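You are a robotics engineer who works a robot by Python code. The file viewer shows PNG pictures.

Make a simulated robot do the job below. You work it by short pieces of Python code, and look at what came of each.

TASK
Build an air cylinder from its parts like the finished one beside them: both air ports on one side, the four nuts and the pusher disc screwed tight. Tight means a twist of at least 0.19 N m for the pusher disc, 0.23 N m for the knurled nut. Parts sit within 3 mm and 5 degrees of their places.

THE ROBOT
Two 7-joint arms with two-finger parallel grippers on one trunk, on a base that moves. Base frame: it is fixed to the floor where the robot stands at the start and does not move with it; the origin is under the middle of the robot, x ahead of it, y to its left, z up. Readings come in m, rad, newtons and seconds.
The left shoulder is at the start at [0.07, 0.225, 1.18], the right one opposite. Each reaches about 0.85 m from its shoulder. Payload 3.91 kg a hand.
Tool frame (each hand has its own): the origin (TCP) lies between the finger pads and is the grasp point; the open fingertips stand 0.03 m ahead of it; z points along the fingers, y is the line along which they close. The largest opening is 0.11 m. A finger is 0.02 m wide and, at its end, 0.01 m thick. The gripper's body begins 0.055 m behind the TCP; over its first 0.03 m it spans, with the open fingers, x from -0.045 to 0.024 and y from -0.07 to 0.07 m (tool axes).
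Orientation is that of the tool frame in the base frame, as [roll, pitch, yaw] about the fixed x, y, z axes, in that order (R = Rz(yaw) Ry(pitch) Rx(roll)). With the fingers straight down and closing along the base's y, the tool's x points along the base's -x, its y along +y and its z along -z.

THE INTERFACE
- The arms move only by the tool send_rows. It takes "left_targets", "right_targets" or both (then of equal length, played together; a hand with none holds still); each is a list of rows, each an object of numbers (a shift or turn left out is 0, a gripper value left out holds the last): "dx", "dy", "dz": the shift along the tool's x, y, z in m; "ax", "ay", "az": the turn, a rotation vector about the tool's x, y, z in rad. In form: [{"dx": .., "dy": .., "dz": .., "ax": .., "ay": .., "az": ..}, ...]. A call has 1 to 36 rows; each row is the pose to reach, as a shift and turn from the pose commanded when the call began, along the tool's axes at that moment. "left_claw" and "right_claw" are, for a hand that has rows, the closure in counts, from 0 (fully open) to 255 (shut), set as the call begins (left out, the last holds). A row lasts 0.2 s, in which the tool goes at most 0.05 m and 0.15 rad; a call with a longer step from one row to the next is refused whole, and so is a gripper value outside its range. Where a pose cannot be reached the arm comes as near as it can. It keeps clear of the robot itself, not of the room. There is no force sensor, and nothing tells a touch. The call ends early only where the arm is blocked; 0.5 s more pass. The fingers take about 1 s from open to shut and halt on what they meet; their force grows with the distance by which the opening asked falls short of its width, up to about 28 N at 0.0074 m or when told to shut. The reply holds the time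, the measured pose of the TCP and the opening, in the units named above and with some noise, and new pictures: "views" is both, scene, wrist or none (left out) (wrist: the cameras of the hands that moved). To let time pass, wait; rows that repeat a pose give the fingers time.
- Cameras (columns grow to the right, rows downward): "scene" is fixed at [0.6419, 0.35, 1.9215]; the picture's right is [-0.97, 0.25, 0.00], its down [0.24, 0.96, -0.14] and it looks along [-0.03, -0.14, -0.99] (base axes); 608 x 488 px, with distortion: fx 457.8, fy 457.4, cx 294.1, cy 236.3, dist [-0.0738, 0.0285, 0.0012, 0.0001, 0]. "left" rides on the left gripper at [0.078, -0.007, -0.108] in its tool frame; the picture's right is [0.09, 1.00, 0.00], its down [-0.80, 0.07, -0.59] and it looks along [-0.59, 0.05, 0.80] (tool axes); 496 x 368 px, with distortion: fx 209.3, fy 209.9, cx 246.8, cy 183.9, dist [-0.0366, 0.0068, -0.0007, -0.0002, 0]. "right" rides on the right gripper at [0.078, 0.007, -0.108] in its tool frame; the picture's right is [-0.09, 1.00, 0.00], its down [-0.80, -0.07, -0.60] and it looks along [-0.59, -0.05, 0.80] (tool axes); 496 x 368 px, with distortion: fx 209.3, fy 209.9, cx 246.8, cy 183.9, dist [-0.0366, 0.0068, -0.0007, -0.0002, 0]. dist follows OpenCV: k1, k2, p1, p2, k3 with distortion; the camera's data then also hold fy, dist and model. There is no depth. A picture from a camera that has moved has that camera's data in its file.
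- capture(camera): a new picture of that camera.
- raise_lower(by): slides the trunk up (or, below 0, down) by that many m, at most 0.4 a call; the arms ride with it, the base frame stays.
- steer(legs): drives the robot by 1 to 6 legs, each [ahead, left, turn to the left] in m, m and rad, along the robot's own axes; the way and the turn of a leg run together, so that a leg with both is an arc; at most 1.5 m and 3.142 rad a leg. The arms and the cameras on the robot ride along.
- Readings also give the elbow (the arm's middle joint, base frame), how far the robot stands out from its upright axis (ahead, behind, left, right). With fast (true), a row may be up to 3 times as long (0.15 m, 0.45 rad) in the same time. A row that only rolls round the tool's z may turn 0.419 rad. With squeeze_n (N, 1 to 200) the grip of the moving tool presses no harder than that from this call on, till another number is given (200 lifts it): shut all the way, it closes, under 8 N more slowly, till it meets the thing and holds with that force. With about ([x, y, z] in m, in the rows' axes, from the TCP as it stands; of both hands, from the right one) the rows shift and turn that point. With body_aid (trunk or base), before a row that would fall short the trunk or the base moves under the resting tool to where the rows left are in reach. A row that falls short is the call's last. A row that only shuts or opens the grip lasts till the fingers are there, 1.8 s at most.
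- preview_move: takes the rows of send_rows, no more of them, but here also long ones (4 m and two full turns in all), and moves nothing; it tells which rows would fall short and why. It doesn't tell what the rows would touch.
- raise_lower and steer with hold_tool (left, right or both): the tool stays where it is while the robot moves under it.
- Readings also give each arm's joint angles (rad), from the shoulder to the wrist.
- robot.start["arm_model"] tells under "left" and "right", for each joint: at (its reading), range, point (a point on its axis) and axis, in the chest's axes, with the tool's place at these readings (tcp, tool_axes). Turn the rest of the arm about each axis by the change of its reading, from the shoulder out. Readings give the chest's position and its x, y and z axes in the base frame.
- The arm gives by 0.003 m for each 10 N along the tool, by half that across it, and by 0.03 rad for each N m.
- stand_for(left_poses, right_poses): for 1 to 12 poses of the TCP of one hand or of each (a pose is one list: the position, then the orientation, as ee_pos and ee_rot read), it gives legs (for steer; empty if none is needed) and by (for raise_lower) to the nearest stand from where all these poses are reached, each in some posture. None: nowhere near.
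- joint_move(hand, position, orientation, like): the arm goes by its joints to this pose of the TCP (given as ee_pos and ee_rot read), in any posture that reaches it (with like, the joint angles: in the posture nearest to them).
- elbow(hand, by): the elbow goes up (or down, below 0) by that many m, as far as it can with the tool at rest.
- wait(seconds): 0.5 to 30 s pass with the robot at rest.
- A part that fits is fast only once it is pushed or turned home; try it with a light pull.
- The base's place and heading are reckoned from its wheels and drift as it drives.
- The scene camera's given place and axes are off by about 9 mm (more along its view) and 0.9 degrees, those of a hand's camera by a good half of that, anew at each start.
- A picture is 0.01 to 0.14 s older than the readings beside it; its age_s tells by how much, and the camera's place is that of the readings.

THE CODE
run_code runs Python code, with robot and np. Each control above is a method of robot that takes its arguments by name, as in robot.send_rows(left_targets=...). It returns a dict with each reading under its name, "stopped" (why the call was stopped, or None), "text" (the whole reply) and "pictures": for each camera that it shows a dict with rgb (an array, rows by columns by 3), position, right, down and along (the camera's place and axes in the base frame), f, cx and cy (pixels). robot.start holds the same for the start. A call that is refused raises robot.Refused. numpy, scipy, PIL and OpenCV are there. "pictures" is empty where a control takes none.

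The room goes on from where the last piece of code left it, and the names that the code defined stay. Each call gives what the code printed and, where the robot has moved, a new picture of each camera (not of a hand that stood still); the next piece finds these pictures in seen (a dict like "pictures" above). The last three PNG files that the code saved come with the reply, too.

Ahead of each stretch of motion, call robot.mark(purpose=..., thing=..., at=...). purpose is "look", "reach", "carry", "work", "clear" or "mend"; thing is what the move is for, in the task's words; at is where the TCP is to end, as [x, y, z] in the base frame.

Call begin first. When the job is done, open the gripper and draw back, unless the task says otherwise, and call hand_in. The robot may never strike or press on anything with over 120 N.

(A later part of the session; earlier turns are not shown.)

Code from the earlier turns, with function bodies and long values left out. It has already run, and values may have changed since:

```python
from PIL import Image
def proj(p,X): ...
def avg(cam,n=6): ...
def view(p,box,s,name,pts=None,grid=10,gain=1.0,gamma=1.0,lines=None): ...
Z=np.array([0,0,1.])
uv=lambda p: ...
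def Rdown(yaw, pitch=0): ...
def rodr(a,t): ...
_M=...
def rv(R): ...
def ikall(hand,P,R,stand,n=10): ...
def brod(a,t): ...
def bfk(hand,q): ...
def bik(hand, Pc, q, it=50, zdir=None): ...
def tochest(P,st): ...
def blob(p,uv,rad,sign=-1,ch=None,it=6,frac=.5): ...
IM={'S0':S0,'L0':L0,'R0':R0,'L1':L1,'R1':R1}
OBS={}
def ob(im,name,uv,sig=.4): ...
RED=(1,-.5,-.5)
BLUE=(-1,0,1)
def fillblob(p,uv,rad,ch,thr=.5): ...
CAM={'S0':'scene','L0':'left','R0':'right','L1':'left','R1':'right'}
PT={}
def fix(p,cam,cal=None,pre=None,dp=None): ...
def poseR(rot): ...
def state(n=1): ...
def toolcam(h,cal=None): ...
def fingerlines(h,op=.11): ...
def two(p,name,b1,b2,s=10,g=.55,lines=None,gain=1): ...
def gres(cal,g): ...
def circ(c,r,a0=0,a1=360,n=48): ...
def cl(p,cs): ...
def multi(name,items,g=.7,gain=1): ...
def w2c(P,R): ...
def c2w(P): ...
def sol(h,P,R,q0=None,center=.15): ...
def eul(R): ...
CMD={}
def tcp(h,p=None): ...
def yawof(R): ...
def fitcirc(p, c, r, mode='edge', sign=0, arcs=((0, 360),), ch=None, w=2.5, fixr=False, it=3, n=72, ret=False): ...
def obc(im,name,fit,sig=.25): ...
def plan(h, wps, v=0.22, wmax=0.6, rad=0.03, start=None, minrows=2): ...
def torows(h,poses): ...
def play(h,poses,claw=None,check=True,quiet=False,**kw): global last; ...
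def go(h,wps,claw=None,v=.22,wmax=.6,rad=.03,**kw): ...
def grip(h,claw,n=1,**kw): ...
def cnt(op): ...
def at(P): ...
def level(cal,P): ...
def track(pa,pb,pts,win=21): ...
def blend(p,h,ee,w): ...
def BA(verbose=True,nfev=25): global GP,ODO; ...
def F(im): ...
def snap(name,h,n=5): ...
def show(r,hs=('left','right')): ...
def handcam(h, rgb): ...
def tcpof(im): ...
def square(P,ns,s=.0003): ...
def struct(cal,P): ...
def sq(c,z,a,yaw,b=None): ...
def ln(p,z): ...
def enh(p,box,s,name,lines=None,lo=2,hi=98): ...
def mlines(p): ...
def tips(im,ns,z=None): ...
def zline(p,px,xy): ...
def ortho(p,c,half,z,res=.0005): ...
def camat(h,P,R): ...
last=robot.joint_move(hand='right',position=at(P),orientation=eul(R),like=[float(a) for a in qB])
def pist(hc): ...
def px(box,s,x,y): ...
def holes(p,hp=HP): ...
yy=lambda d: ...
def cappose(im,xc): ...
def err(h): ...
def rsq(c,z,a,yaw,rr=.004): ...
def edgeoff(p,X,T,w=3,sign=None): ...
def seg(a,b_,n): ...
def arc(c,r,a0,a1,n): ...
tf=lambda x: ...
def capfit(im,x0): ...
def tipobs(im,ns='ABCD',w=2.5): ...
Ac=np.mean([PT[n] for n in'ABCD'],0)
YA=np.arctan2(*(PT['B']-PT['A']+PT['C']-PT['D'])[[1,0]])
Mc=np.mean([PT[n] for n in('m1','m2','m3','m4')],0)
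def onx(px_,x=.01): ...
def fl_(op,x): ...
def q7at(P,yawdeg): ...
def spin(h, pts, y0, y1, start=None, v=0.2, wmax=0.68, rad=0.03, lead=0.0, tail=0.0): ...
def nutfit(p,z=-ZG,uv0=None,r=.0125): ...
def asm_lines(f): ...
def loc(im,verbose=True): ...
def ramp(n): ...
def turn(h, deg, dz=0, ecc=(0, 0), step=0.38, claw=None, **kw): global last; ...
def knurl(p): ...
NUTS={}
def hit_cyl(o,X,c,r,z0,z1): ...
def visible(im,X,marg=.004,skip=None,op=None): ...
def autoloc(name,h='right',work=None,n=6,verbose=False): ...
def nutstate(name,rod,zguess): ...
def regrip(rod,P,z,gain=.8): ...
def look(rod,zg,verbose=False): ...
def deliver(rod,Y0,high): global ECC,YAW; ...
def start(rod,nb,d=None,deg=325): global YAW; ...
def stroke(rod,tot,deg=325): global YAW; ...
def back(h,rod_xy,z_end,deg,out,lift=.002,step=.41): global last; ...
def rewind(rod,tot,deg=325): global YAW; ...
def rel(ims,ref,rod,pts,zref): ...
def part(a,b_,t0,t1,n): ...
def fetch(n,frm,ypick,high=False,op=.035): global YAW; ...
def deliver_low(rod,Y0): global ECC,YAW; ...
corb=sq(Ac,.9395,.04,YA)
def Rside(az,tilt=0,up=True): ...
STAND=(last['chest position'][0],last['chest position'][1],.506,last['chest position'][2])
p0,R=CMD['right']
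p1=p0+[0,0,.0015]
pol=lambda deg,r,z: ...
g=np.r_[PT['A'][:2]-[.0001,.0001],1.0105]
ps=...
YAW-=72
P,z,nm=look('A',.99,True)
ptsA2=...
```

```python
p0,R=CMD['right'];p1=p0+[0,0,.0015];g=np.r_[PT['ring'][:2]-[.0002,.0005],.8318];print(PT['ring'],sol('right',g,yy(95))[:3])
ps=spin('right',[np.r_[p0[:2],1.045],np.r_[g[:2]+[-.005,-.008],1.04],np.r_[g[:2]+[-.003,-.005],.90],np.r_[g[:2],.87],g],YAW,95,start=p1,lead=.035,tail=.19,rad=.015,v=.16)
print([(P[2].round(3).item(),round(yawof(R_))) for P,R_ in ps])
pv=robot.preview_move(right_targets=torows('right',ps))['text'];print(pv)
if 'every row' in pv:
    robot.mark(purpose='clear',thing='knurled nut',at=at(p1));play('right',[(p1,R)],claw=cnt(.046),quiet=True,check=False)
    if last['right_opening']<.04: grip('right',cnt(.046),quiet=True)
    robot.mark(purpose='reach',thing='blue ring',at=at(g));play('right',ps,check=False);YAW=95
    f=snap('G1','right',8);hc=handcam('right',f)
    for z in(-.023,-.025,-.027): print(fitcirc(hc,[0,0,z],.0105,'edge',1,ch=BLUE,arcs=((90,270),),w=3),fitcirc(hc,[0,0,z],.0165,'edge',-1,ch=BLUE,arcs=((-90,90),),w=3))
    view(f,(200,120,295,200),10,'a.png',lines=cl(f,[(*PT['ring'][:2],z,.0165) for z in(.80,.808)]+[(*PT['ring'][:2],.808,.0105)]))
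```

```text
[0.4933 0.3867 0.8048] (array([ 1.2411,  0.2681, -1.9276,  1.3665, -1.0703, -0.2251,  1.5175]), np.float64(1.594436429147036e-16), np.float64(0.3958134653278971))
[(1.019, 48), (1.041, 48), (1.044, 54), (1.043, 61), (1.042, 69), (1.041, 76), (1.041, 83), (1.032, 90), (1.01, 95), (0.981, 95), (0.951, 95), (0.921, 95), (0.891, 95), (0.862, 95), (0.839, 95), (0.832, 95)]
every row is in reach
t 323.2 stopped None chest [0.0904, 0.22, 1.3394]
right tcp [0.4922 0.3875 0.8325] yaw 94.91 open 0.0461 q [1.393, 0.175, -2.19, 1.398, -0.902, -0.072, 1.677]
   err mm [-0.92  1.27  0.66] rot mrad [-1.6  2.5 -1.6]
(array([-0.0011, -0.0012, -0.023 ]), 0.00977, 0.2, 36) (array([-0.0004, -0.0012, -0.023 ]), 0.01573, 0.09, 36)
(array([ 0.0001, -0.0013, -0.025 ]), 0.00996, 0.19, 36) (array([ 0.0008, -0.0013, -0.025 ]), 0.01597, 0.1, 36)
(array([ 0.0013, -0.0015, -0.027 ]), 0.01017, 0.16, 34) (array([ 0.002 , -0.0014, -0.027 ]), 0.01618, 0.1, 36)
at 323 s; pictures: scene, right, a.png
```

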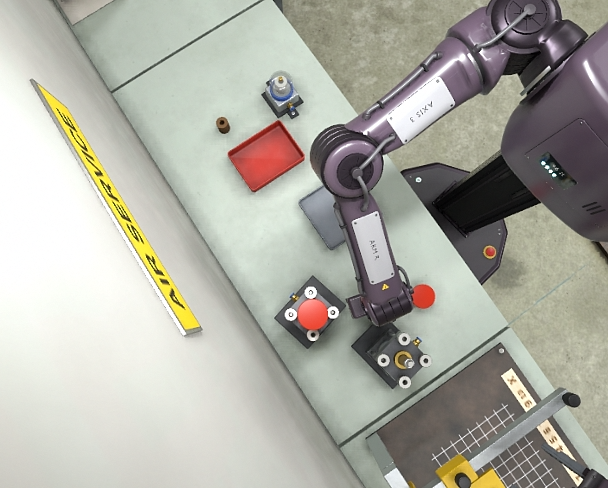

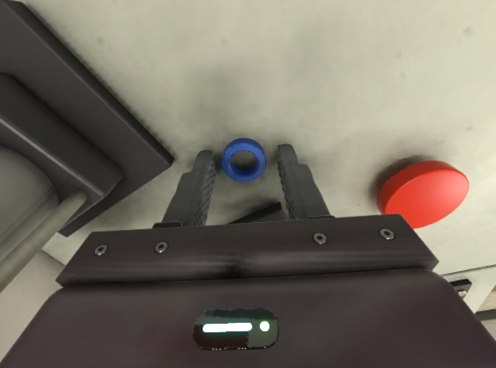

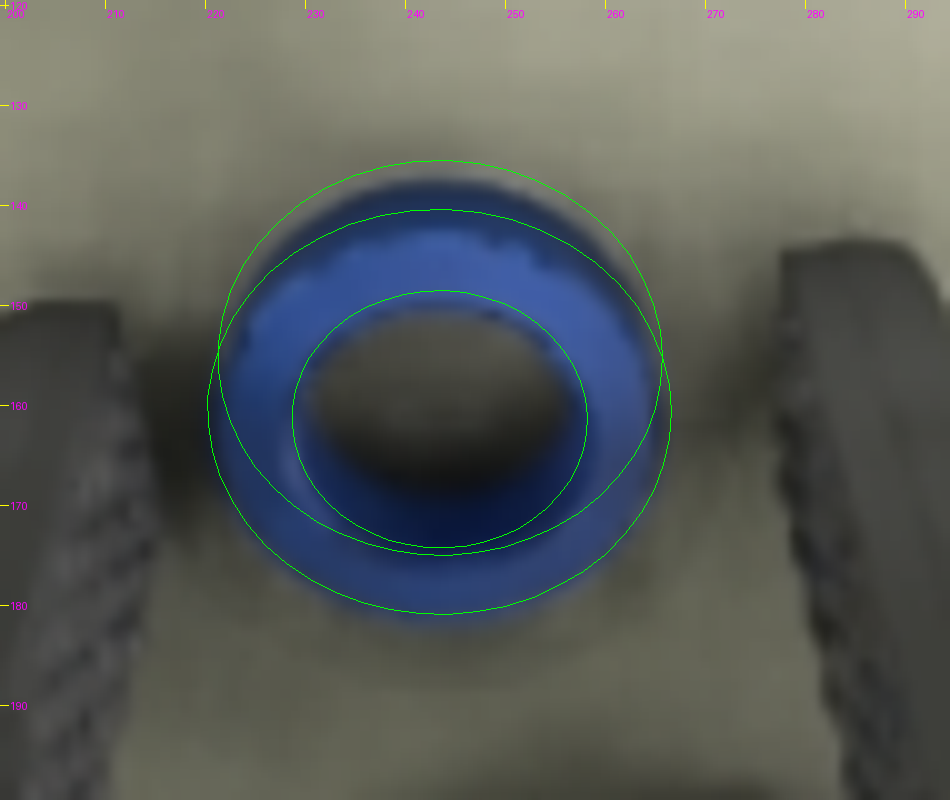

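```python
p0,R=CMD['right'];g=p0+R@np.array([0,-.001,.0012])
robot.mark(purpose='reach',thing='blue ring',at=at(g));play('right',[(g,R)],claw=255,quiet=True,check=False)
if last['right_opening']>.0325: grip('right',255,quiet=True)
print(last['right_opening']);RING_ON_BENCH=False
def ringfit(p,z=-.024):
    hc=handcam('right',p);return fitcirc(hc,[0,0,z],.016,'edge',-1,ch=BLUE,arcs=((-55,55),),w=3,fixr=True),fitcirc(hc,[0,0,z-.008],.016,'edge',-1,ch=BLUE,arcs=((125,235),),w=3,fixr=True)
f=snap('G2','right',6);a,b_=ringfit(f);print(a,b_);ECC=(a[0][:2]+b_[0][:2])/2
if .03<last['right_opening']<.033:
    Y0=np.degrees(YA)+90;off=rodr(Z,np.radians(Y0))@np.r_[ECC,0];tgt=np.r_[Ac[:2]-off[:2],1.080]
    robot.mark(purpose='carry',thing='blue ring',at=at(tgt))
    ps=spin('right',[np.r_[g[:2]+[-.003,-.005],.90],np.r_[g[:2]+[-.003,-.005],1.10],np.r_[tgt[:2],1.10],tgt],YAW,Y0,lead=.2,tail=.02,rad=.025,v=.18)
    play('right',ps);YAW=Y0
    P,Rr=autoloc('G3',n=8,verbose=True);f=F('G3');a,b_=ringfit(f);print(a,b_)
    view(f,(170,60,320,210),7,'a.png',gamma=.8,lines=asm_lines(f)+cl(f,[(*PT['N'+r_],.012) for r_ in'ABCD']+[(*Ac[:2],1.0326,.01)]))
```

```text
0.0296
(array([ 0.0009,  0.0003, -0.024 ]), 0.016, 0.07, 22) (array([ 0.0008,  0.0001, -0.032 ]), 0.016, 0.11, 22)
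at 324 s; pictures: scene, right
```

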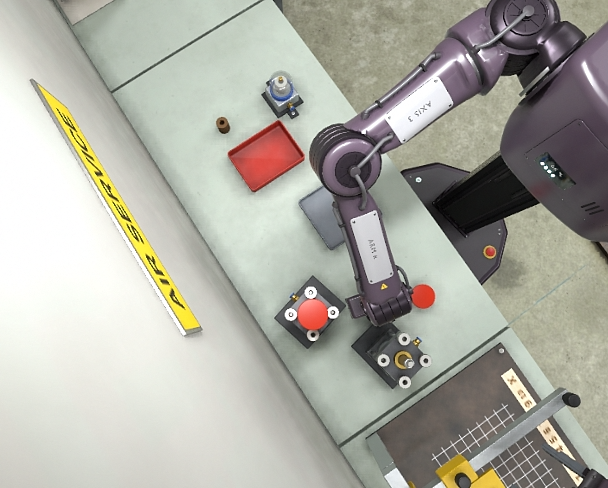

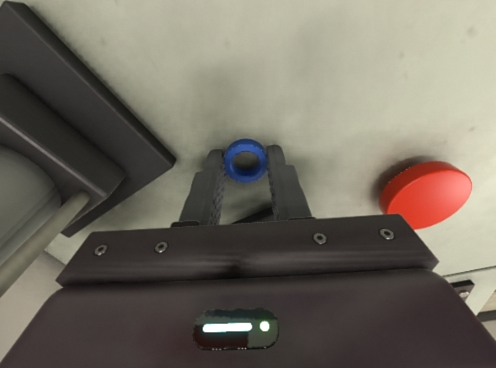

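```python
Y0=np.degrees(YA)+90;off=rodr(Z,np.radians(Y0))@np.r_[ECC,0];tgt=np.r_[Ac[:2]-off[:2],1.080]
robot.mark(purpose='carry',thing='blue ring',at=at(tgt))
ps=spin('right',[np.r_[g[:2]+[-.003,-.005],.90],np.r_[g[:2]+[-.003,-.005],1.10],np.r_[tgt[:2],1.10],tgt],YAW,Y0,lead=.2,tail=.02,rad=.025,v=.18)
play('right',ps);YAW=Y0
P,Rr=autoloc('G3',n=8,verbose=True);f=F('G3');a,b_=ringfit(f);print(a,b_)
view(f,(170,60,320,210),7,'a.png',gamma=.8,lines=asm_lines(f)+cl(f,[(*PT['N'+r_],.012) for r_ in'ABCD']+[(*Ac[:2],1.0326,.01)]))
```

```text
t 327.4 stopped None chest [0.091, 0.2211, 1.3358]
right tcp [0.4768 0.5152 1.0799] yaw 120.3 open 0.0296 q [1.92, -0.089, -2.016, 1.351, -1.169, 0.438, 1.429]
   err mm [ 1.1   0.87 -0.14] rot mrad [ 3.2  4.1 -1.3]
G3 dp [ 0.3 -0.8 -0.2 -0.5 -0.2  0.1] {'NA': [-0.1, -0.2], 'NB': [0.1, -0.0]}
(array([ 0.0008,  0.0001, -0.024 ]), 0.016, 0.05, 22) (array([ 0.0005,  0.    , -0.032 ]), 0.016, 0.06, 22)
at 327 s; pictures: scene, right, a.png
```

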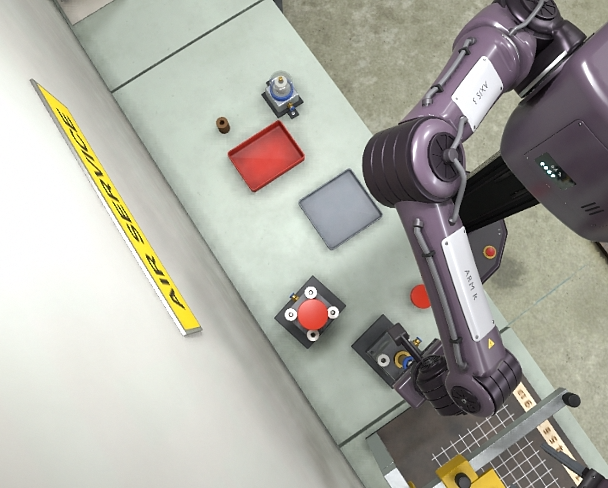

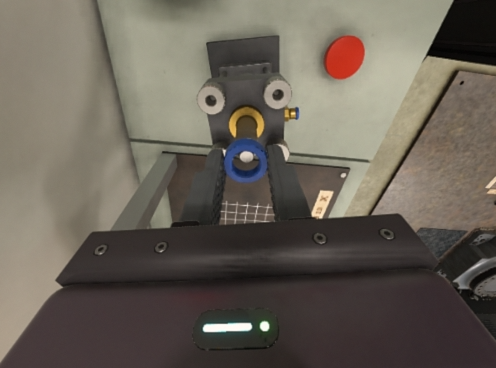

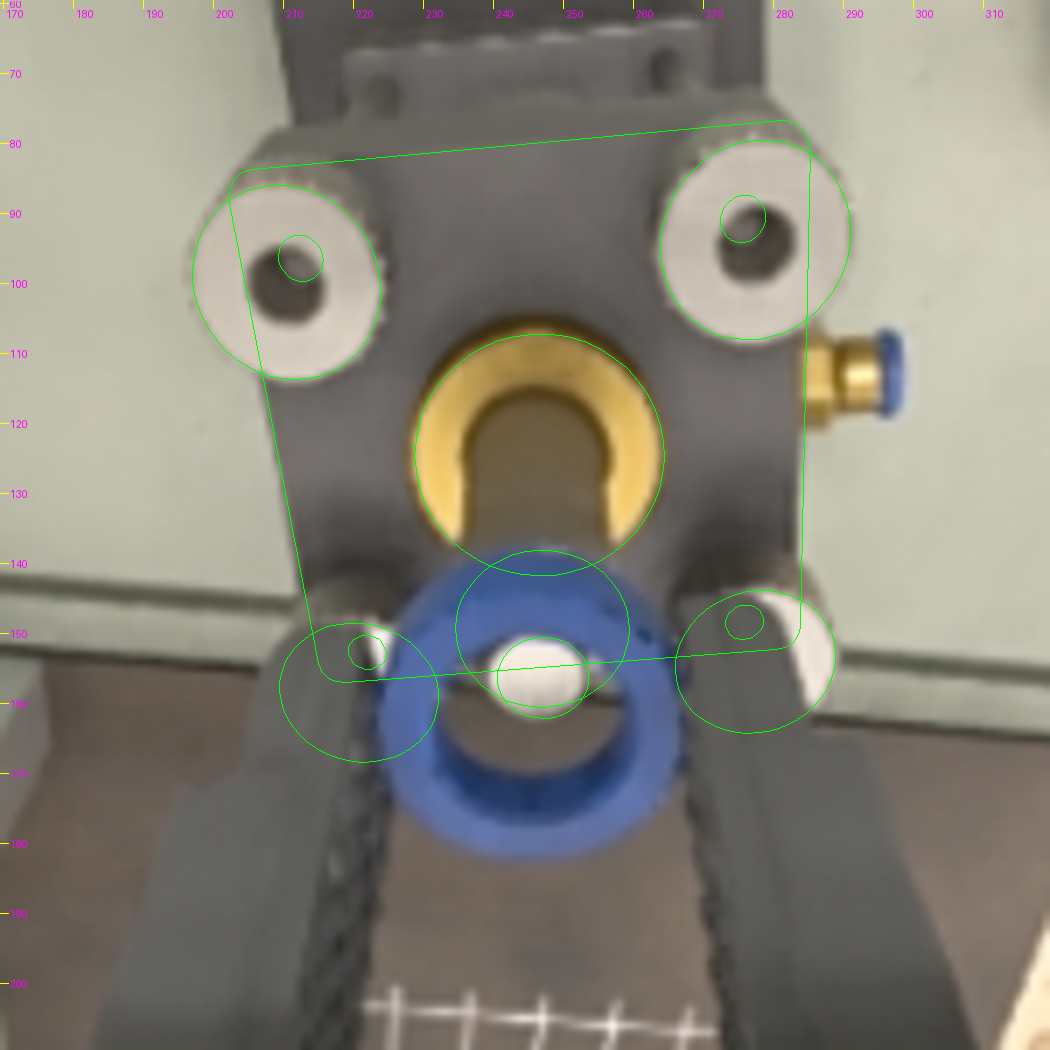

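```python
ft=fitcirc(f,[*Ac[:2],1.0436],.005,'edge',-1,arcs=((20,220),),w=2.5,fixr=True);print(ft,(ft[0]-Ac)*1000)
rc=P+Rr@np.array([-.0007,.0001,.028]);tipc=(ft[0][:2]*.7+Ac[:2]*.3);d=np.r_[tipc-rc[:2],0];print(rc,d)
p0,R=CMD['right'];zend=p0[2]-(P[2]-.032-.9805)-.003
robot.mark(purpose='work',thing='blue ring',at=at(np.r_[(p0+d)[:2],zend]))
go('right',[(p0+d+[0,0,-.005],R),(p0+d+[0,0,-.023],R)],v=.03,rad=.002)
f=snap('G4','right',6);a,b_=ringfit(f);print(a,b_);e=err('right')
if e[2]<.004 and abs(a[0][0]-.0008)<.0008:
    go('right',[(np.r_[(p0+d)[:2],zend],R)],v=.04)
    P,Rr=autoloc('G5',n=8,verbose=True);f=F('G5');a,b_=ringfit(f);print(P,a,b_)
view(f,(170,80,320,230),7,'a.png',gamma=.8,lines=cl(f,[(*Ac[:2],.9885,.016),(*Ac[:2],.9805,.018)]))
fl=snap('L18','left',6);view(fl,(200,100,280,190),9,'b.png',gamma=.8)
```

```text
(array([0.4759, 0.515 , 1.0436]), 0.005, 0.08, 40) [ 0.8494  0.0836 67.0549]
[0.4765 0.515  1.0516] [-0.0008 -0.      0.    ]
t 328.7 stopped None chest [0.0918, 0.2225, 1.3372]
right tcp [0.4754 0.5157 1.0569] yaw 120.24 open 0.0296 q [1.874, -0.098, -2.035, 1.344, -1.147, 0.401, 1.435]
   err mm [ 0.59  1.41 -0.06] rot mrad [ 2.1  2.7 -2.3]
(array([ 0.0009,  0.0001, -0.024 ]), 0.016, 0.05, 22) (array([ 0.0005,  0.0001, -0.032 ]), 0.016, 0.14, 22)
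t 330.6 stopped None chest [0.0901, 0.221, 1.3357]
right tcp [0.4756 0.5155 1.0131] yaw 120.27 open 0.0296 q [1.801, -0.127, -2.103, 1.306, -1.075, 0.358, 1.44]
   err mm [0.78 1.19 3.2 ] rot mrad [ 4.   0.2 -1.8]
G5 dp [ 0.4 -1.  -0.2 -0.3 -0.2  0.1] {'NA': [0.0, -0.4], 'NB': [-0.0, 0.1]}
[0.476  0.5145 1.0128] (array([-0.0002,  0.0014, -0.024 ]), 0.016, 0.1, 7) (array([ 0.0002,  0.0004, -0.032 ]), 0.016, 0.13, 22)
at 331 s; pictures: scene, right, a.png, b.png
```

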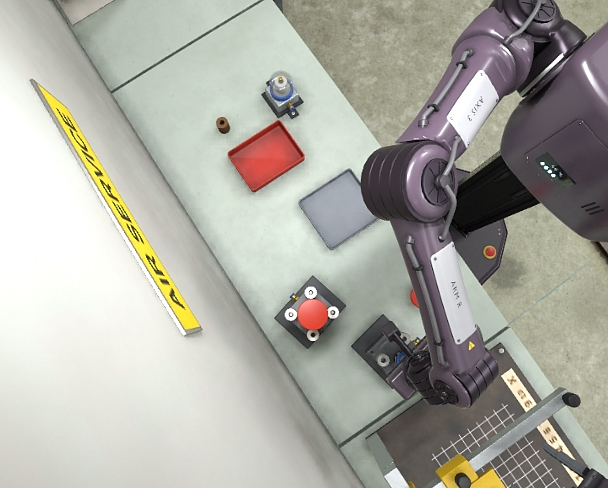

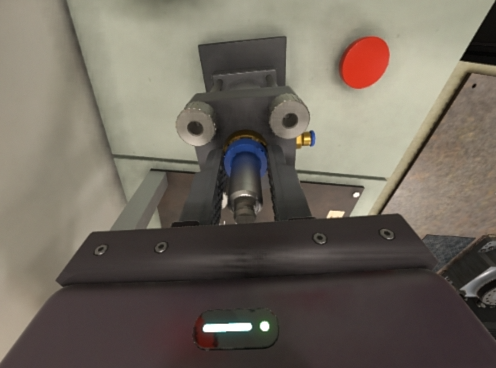

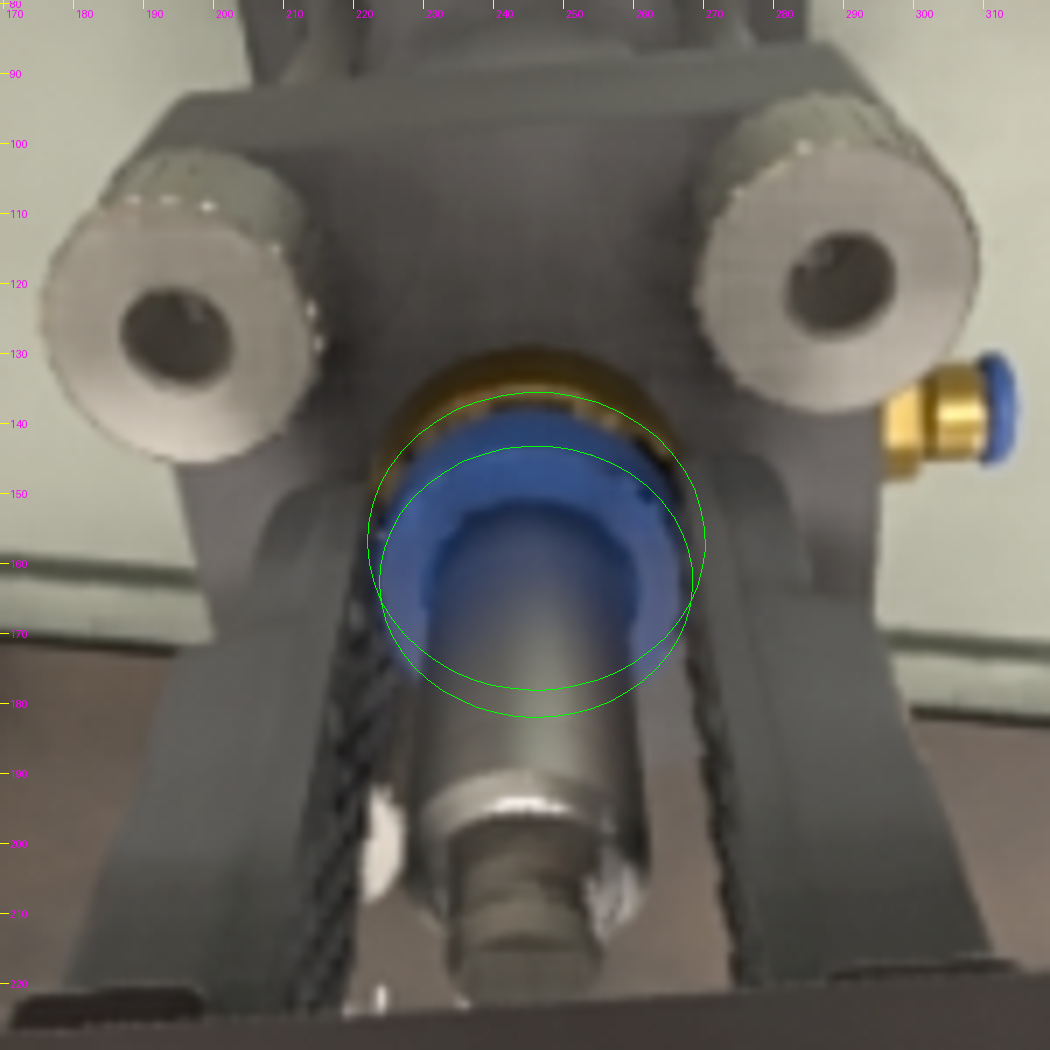

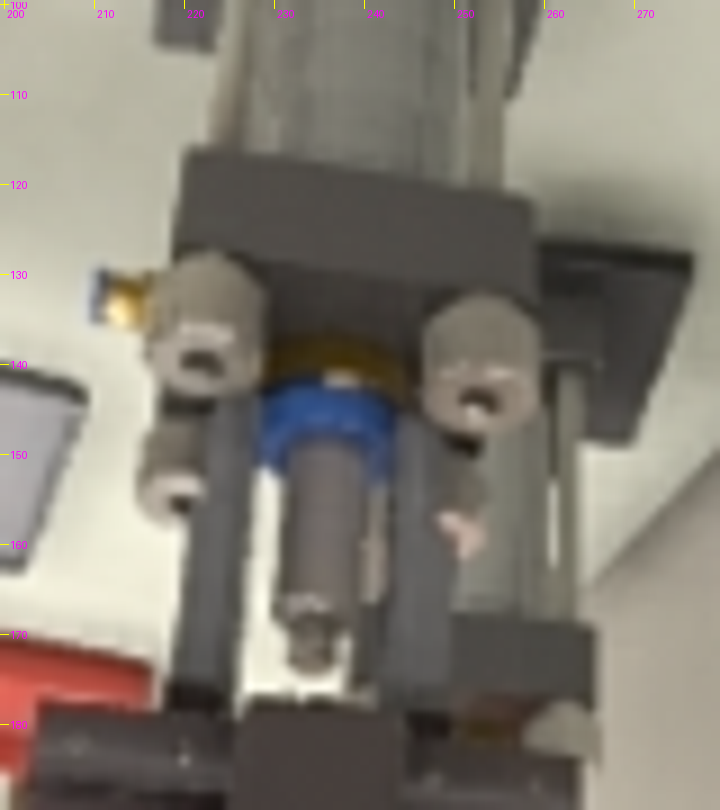

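```python
dc=PT['disc'];print(dc)
cs=[(*dc[:2],.799,.011),(*dc[:2],.813,.03),(*dc[:2],.826,.03)]
multi('a.png',[(F('G2'),(370,145,480,230),7,cl(F('G2'),cs)),(F('G5'),(330,25,400,100),7,cl(F('G5'),cs))],g=.8)
f=F('N58');cs2=[(*Mc[:2],1.033,.011),(*Mc[:2],1.047,.03),(*Mc[:2],1.06,.03)]
multi('b.png',[(F('N58'),(0,200,110,340),6,cl(F('N58'),cs2)),(F('R6'),(0,70,110,170),7,cl(F('R6'),cs2))],g=.8)
multi('c.png',[(F('G2'),(370,145,480,230),7),(F('N58'),(0,200,90,340),5)],g=.6)
```

```text
[0.3604 0.4097 0.8209]
at 331 s; pictures: a.png, b.png, c.png
```

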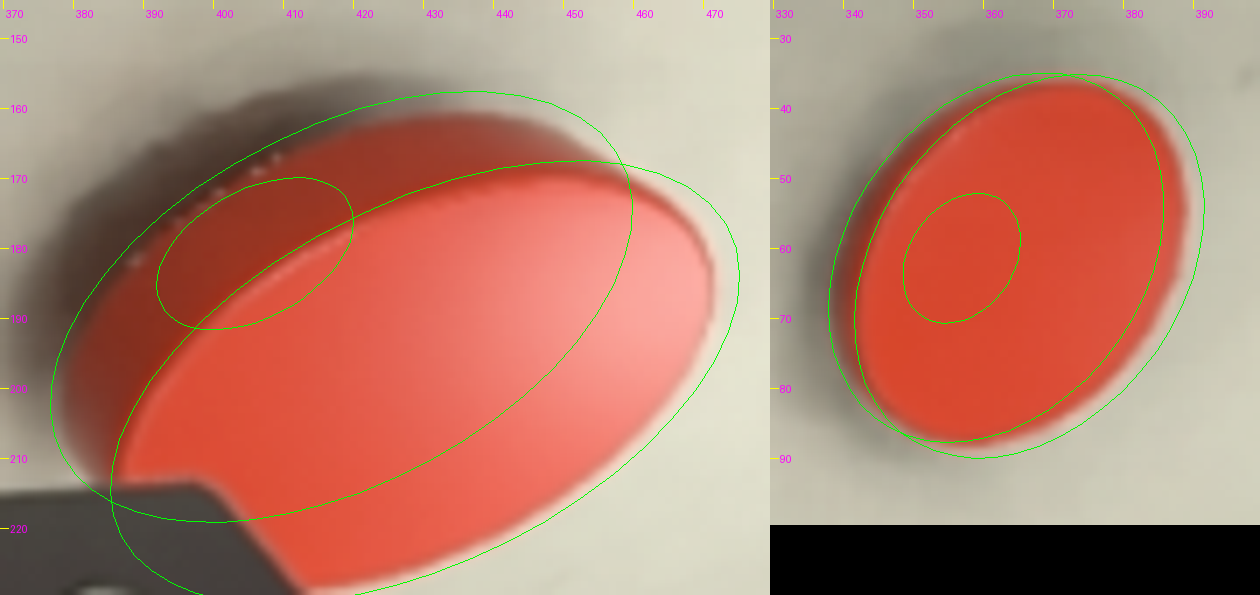

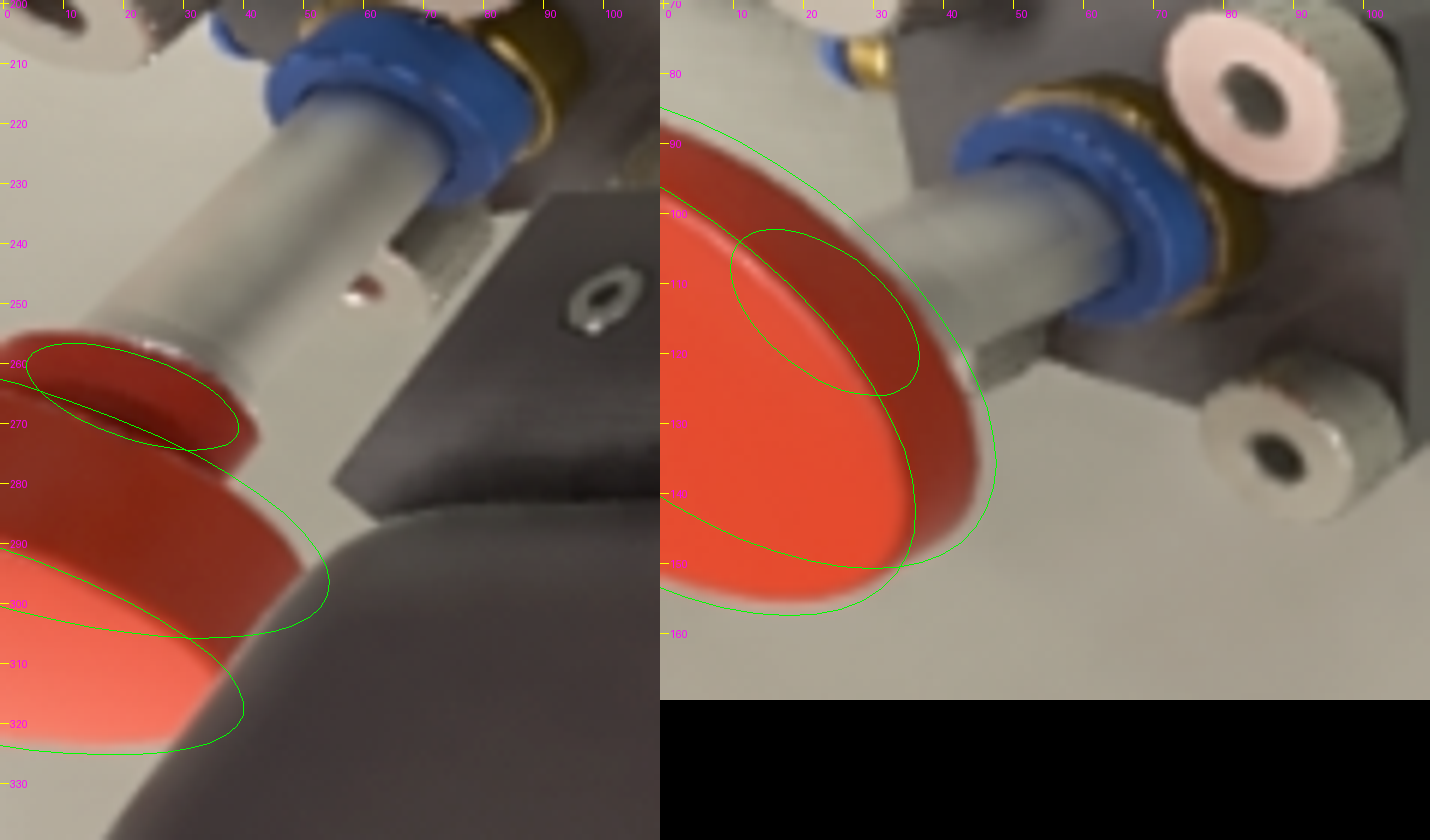

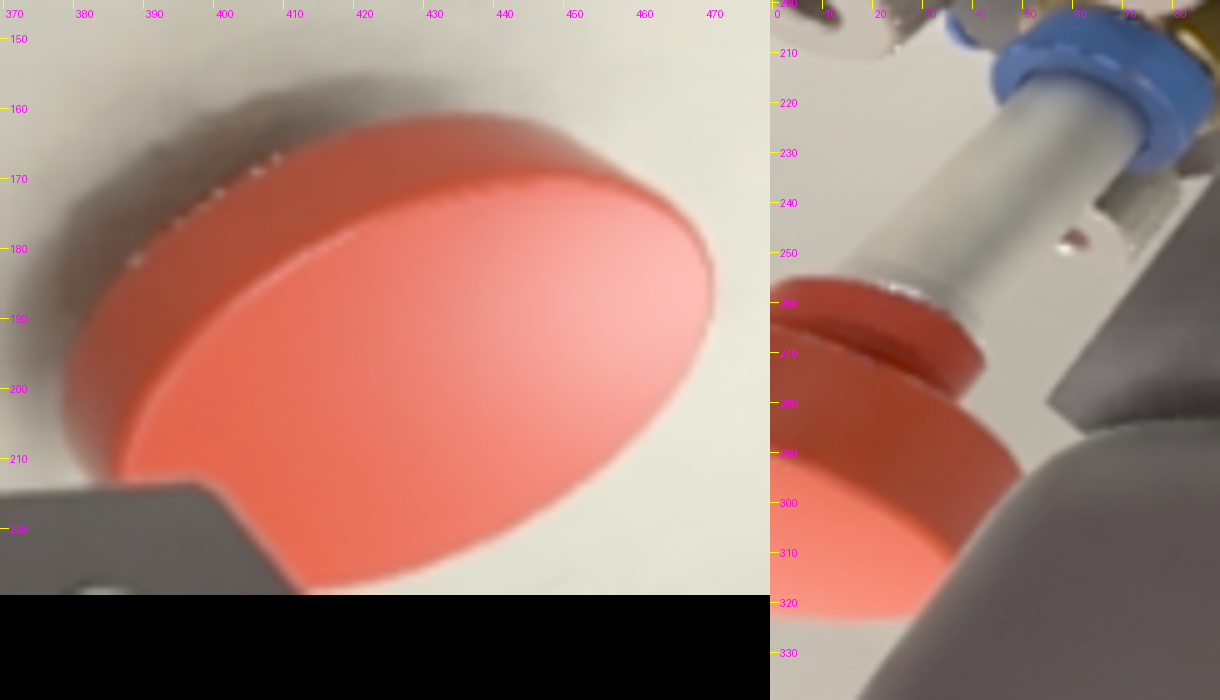

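```python
IM['S9']=avg('scene',8);CAM['S9']='scene'
fs=F('S9');fl=snap('L19','left',8);fr=snap('G6','right',6)
Image.fromarray(fs['rgb']).resize((1216,976),Image.BICUBIC).save('a.png')
Image.fromarray(fl['rgb']).resize((992,736),Image.BICUBIC).save('b.png')
Image.fromarray(fr['rgb']).resize((992,736),Image.BICUBIC).save('c.png')
print(proj(fs,PT['disc']),proj(fl,PT['disc']),proj(fr,PT['disc']))
print([k for k in OBS if k[1]=='disc'])
```

```text
[[422.7413 295.9951]] [[176.8113  90.7897]] [[364.5465  62.6622]]
[('S0', 'disc'), ('L0', 'disc'), ('L1', 'disc'), ('R1', 'disc'), ('R2', 'disc')]
at 331 s; pictures: a.png, b.png, c.png
```

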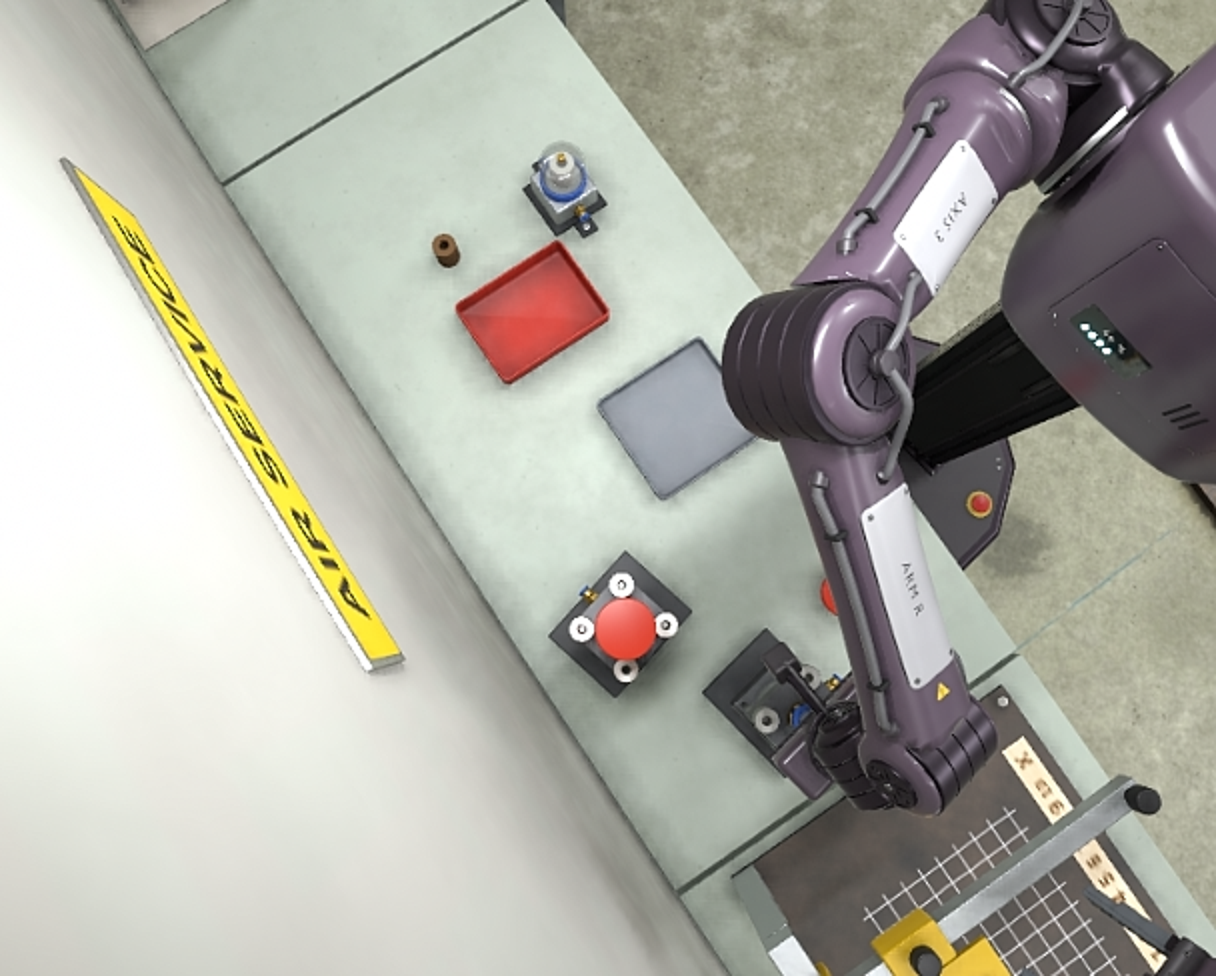

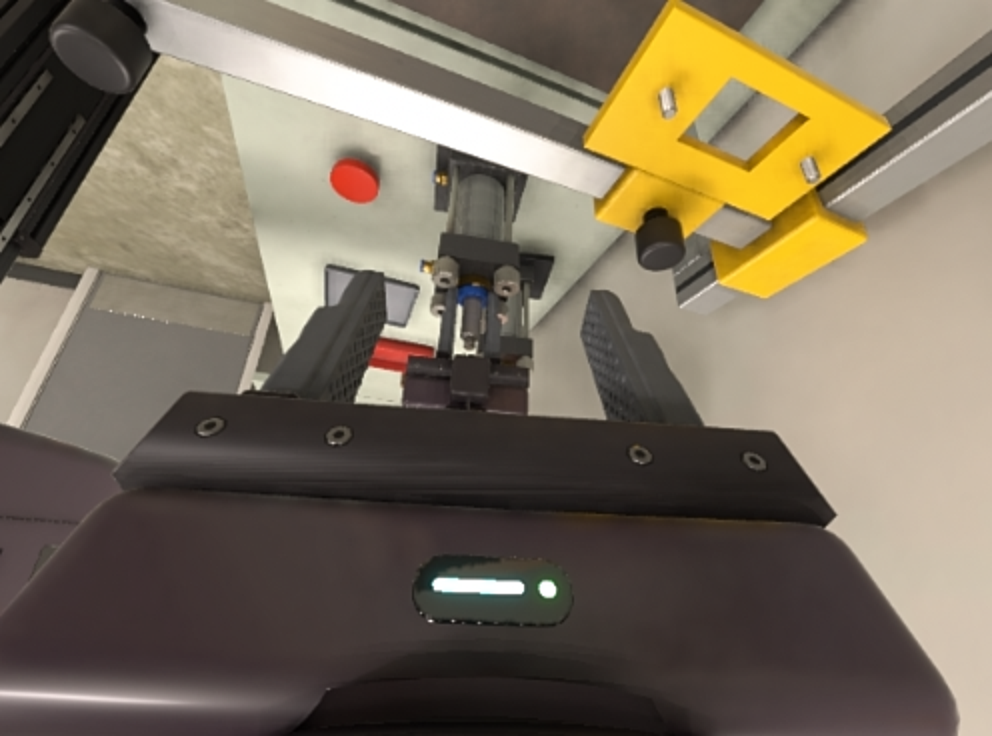

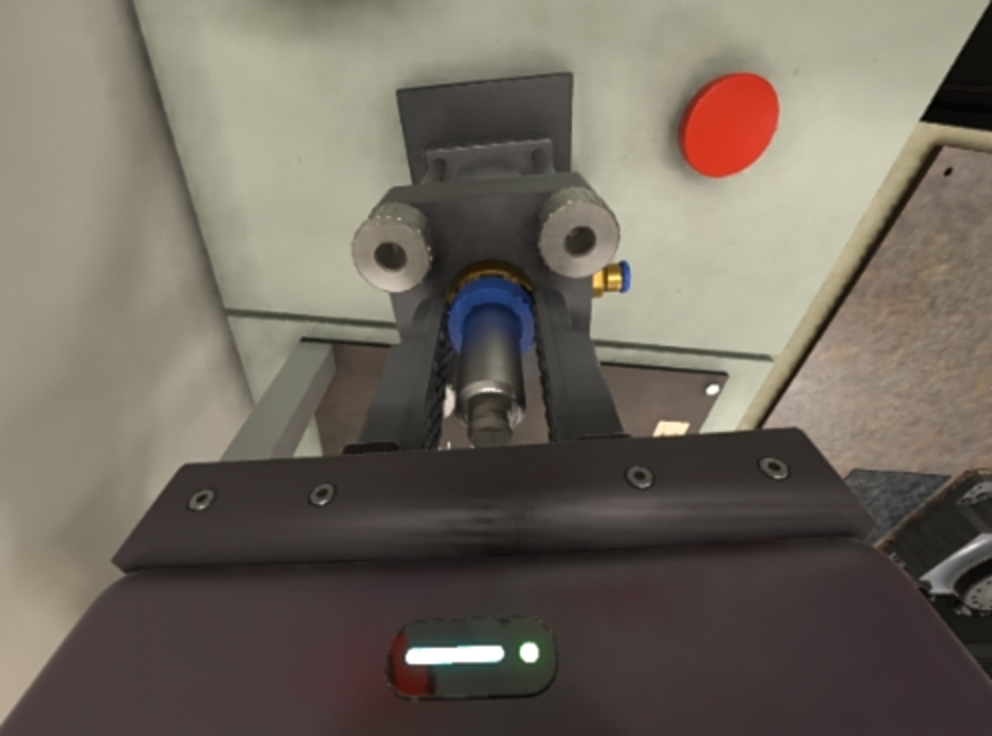

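```python
print(RED)
P,Rr=autoloc('G6','right',verbose=True);fr=F('G6');print(P,yawof(Rr))
fl=F('L19')
for nm,f in(('right',fr),('left',fl),('S0',F('S0')),('L1',F('L1')),('R2',F('R2'))):
    try: print(nm,fitcirc(f,np.r_[PT['disc'][:2],.8225],.028,'edge',0,ch=RED,w=3))
    except Exception as e: print(nm,e)
c=np.r_[PT['disc'][:2],.826]
multi('a.png',[(fr,(325,25,405,105),8,cl(fr,[(*c,.028),(*c[:2],.813,.028)])),(fl,(150,65,205,120),11,cl(fl,[(*c,.028),(*c[:2],.813,.028)]))],g=1)
for y in(300,320,340,360,370):
    print(y,sol('right',np.r_[c[:2],.836],yy(y))[0].round(2),sol('right',np.r_[Ac[:2],1.08],yy(y))[0].round(2))
print(_M['right']['rg'],_M['left']['rg'])
print(robot.start['arm_model']['left'])
```

```text
(1, -0.5, -0.5)
G6 dp [ 0.4 -1.  -0.2 -0.3 -0.2  0.1] {'NA': [0.0, -0.4], 'NB': [-0.0, 0.1]}
[0.476  0.5145 1.0128] 120.275786401338
right (array([0.3607, 0.4096, 0.8225]), 0.02887, 0.11, 71)
left (array([0.3614, 0.4076, 0.8225]), 0.02864, 0.09, 55)
S0 (array([0.3612, 0.4092, 0.8225]), 0.02881, 0.09, 72)
L1 (array([0.3606, 0.411 , 0.8225]), 0.02933, 0.21, 71)
R2 (array([0.3612, 0.4095, 0.8225]), 0.02907, 0.19, 72)
300 [ 1.2   0.07 -1.97  1.51 -1.12 -0.35 -1.72] [ 1.97 -0.12 -2.09  1.36 -1.09  0.5  -1.66]
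320 [ 1.2   0.07 -1.97  1.51 -1.12 -0.35 -2.06] [ 1.97 -0.12 -2.09  1.36 -1.09  0.5  -2.01]
340 [ 1.2   0.07 -1.97  1.51 -1.12 -0.35 -2.41] [ 1.97 -0.12 -2.09  1.36 -1.09  0.5  -2.36]
360 [ 1.2   0.07 -1.97  1.51 -1.12 -0.35 -2.76] [ 1.97 -0.12 -2.09  1.36 -1.09  0.5  -2.71]
370 [ 1.2   0.07 -1.97  1.51 -1.13 -0.35 -2.94] [ 1.97 -0.12 -2.09  1.36 -1.09  0.5  -2.89]
[[-1.1519  2.9671]
 [-0.4014  2.5656]
 [-2.5656  2.5656]
 [ 0.0349  2.5133]
 [-1.4661  1.4661]
 [-2.0071  2.0071]
 [-3.002   3.002 ]] [[-1.1519  2.9671]
 [-0.4014  2.5656]
 [-2.5656  2.5656]
 [ 0.0349  2.5133]
 [-1.4661  1.4661]
 [-2.0071  2.0071]
 [-3.002   3.002 ]]
{'at': [0.1775, 2.36649, 0.15219, 2.03994, -1.46241, 0.85294, 2.07991], 'range': [[-1.15192, 2.96706], [-0.40143, 2.56563], [-2.56563, 2.56563], [0.03491, 2.51327], [-1.46608, 1.46608], [-2.00713, 2.00713], [-3.00197, 3.00197]], 'point': [[0.0674, 0.1546, 0.0004], [0.0674, 0.2246, 0.0004], [0.0559, 0.2876, 0.0637], [0.0482, 0.4323, 0.217], [0.3134, 0.3261, 0.2129], [0.3411, 0.3754, 0.1636], [0.3413, 0.3754, 0.1086]], 'axis': [[0.0, -1.0, -0.0003], [0.9839, -0.0001, 0.1787], [0.1277, -0.6995, -0.7031], [0.2727, 0.7064, -0.6532], [-0.3174, -0.5749, -0.7542], [-0.8734, 0.4869, -0.0036], [-0.0039, 0.0005, 1.0]], 'slides': [False, False, False, False, False, False, False], 'tcp': [0.3418, 0.3753, -0.0264], 'tool_axes': [[-1.0, -0.0005, -0.0039], [-0.0005, 1.0, -0.0005], [0.0039, -0.0005, -1.0]]}
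at 331 s; pictures: a.png
```

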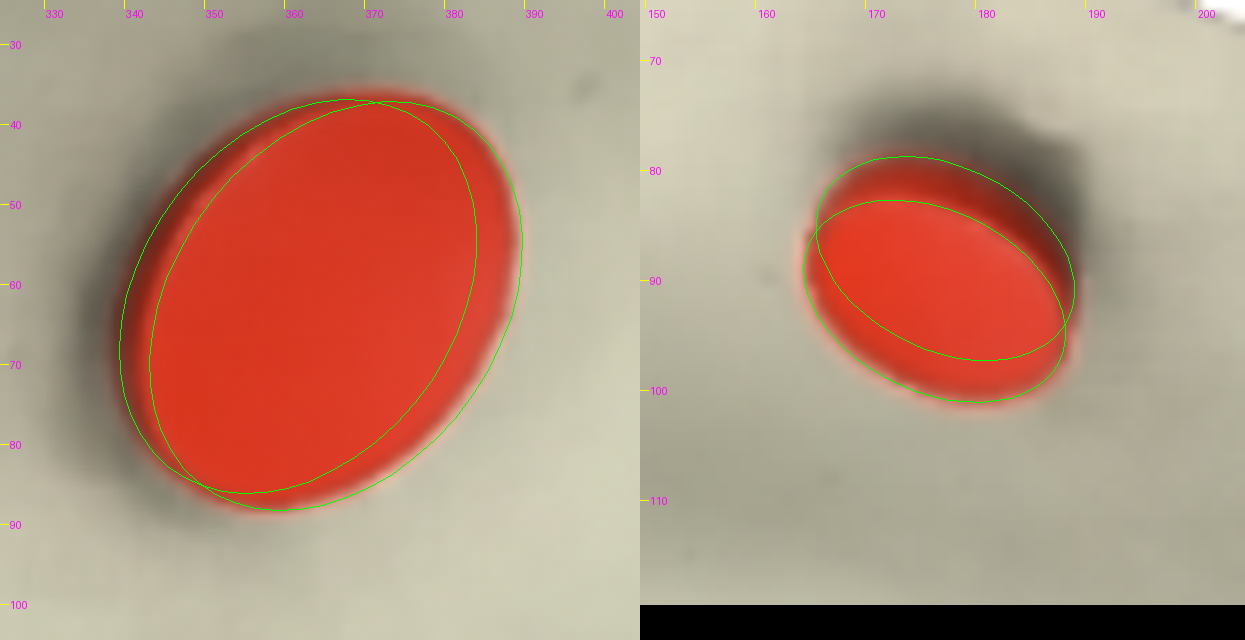

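```python
Dc=np.array([.3608,.4096])
P0,R0c=CMD['right'];Pu=P0+[0,0,.0028]
path=spin('right',[np.r_[Pu[:2],1.105],np.r_[Dc,1.105],np.r_[Dc,.837]],YAW,320,start=Pu,v=.2,rad=.022,lead=.022,tail=.12)
print(len(path))
for p,R in path: print(p.round(3),round(float(yawof(R)),0),end=' | ')
pv=robot.preview_move(right_targets=torows('right',path[:36]));print(pv['text'])
if 'every row is in reach' in pv['text'] and len(path)<=36:
    robot.mark(purpose='clear',thing='blue ring',at=at(Pu))
    play('right',[(Pu,R0c),(Pu,R0c)],claw=cnt(.076),check=False)
    if last['right_opening']>.06:
        robot.mark(purpose='reach',thing='pusher disc',at=at(np.r_[Dc,.837]))
        play('right',path);YAW=320.
        fr=snap('D1','right',6);fl=snap('L20','left',8)
        hc=handcam('right',fr);print(fitcirc(hc,np.array([0,0,-.0145]),.028,'edge',0,ch=RED,w=3))
        multi('a.png',[(fr,(150,70,350,240),4),(fl,(200,70,280,190),6,asm_lines(fl))],g=.8)
```

```text
32
[0.475 0.514 1.022] 120.0 | [0.475 0.514 1.041] 124.0 | [0.475 0.514 1.054] 131.0 | [0.475 0.514 1.068] 139.0 | [0.475 0.514 1.081] 146.0 | [0.473 0.513 1.094] 154.0 | [0.466 0.506 1.103] 162.0 | [0.456 0.497 1.105] 169.0 | [0.446 0.488 1.105] 177.0 | [0.436 0.479 1.105] -176.0 | [0.427 0.47  1.105] -168.0 | [0.417 0.461 1.105] -161.0 | [0.407 0.452 1.105] -153.0 | [0.397 0.442 1.105] -145.0 | [0.387 0.433 1.105] -138.0 | [0.377 0.424 1.105] -130.0 | [0.367 0.415 1.102] -123.0 | [0.361 0.41  1.091] -115.0 | [0.361 0.41  1.078] -108.0 | [0.361 0.41  1.064] -100.0 | [0.361 0.41  1.051] -92.0 | [0.361 0.41  1.037] -85.0 | [0.361 0.41  1.024] -77.0 | [0.361 0.41  1.01 ] -70.0 | [0.361 0.41  0.996] -62.0 | [0.361 0.41  0.983] -55.0 | [0.361 0.41  0.969] -47.0 | [0.361 0.41  0.954] -40.0 | [0.361 0.41  0.915] -40.0 | [0.361 0.41  0.876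] -40.0 | [0.361 0.41  0.847] -40.0 | [0.361 0.41  0.837] -40.0 | every row is in reach
t 331.9 stopped None chest [0.0914, 0.2221, 1.3364]
right tcp [0.4747 0.5159 1.0123] yaw 120.4 open 0.0757 q [1.801, -0.131, -2.103, 1.304, -1.077, 0.36, 1.44]
   err mm [-0.1   1.62 -0.35] rot mrad [-2.   1.3  0.5]
t 338.7 stopped None chest [0.091, 0.2217, 1.3367]
right tcp [0.3594 0.4093 0.8363] yaw -40.13 open 0.0757 q [1.405, -0.061, -2.229, 1.566, -0.922, -0.162, -1.878]
   err mm [-1.41 -0.3  -0.67] rot mrad [-2.2  2.1 -2.2]
(array([ 0.0027,  0.0007, -0.0145]), 0.0294, 0.16, 64)
at 339 s; pictures: scene, right, a.png
```

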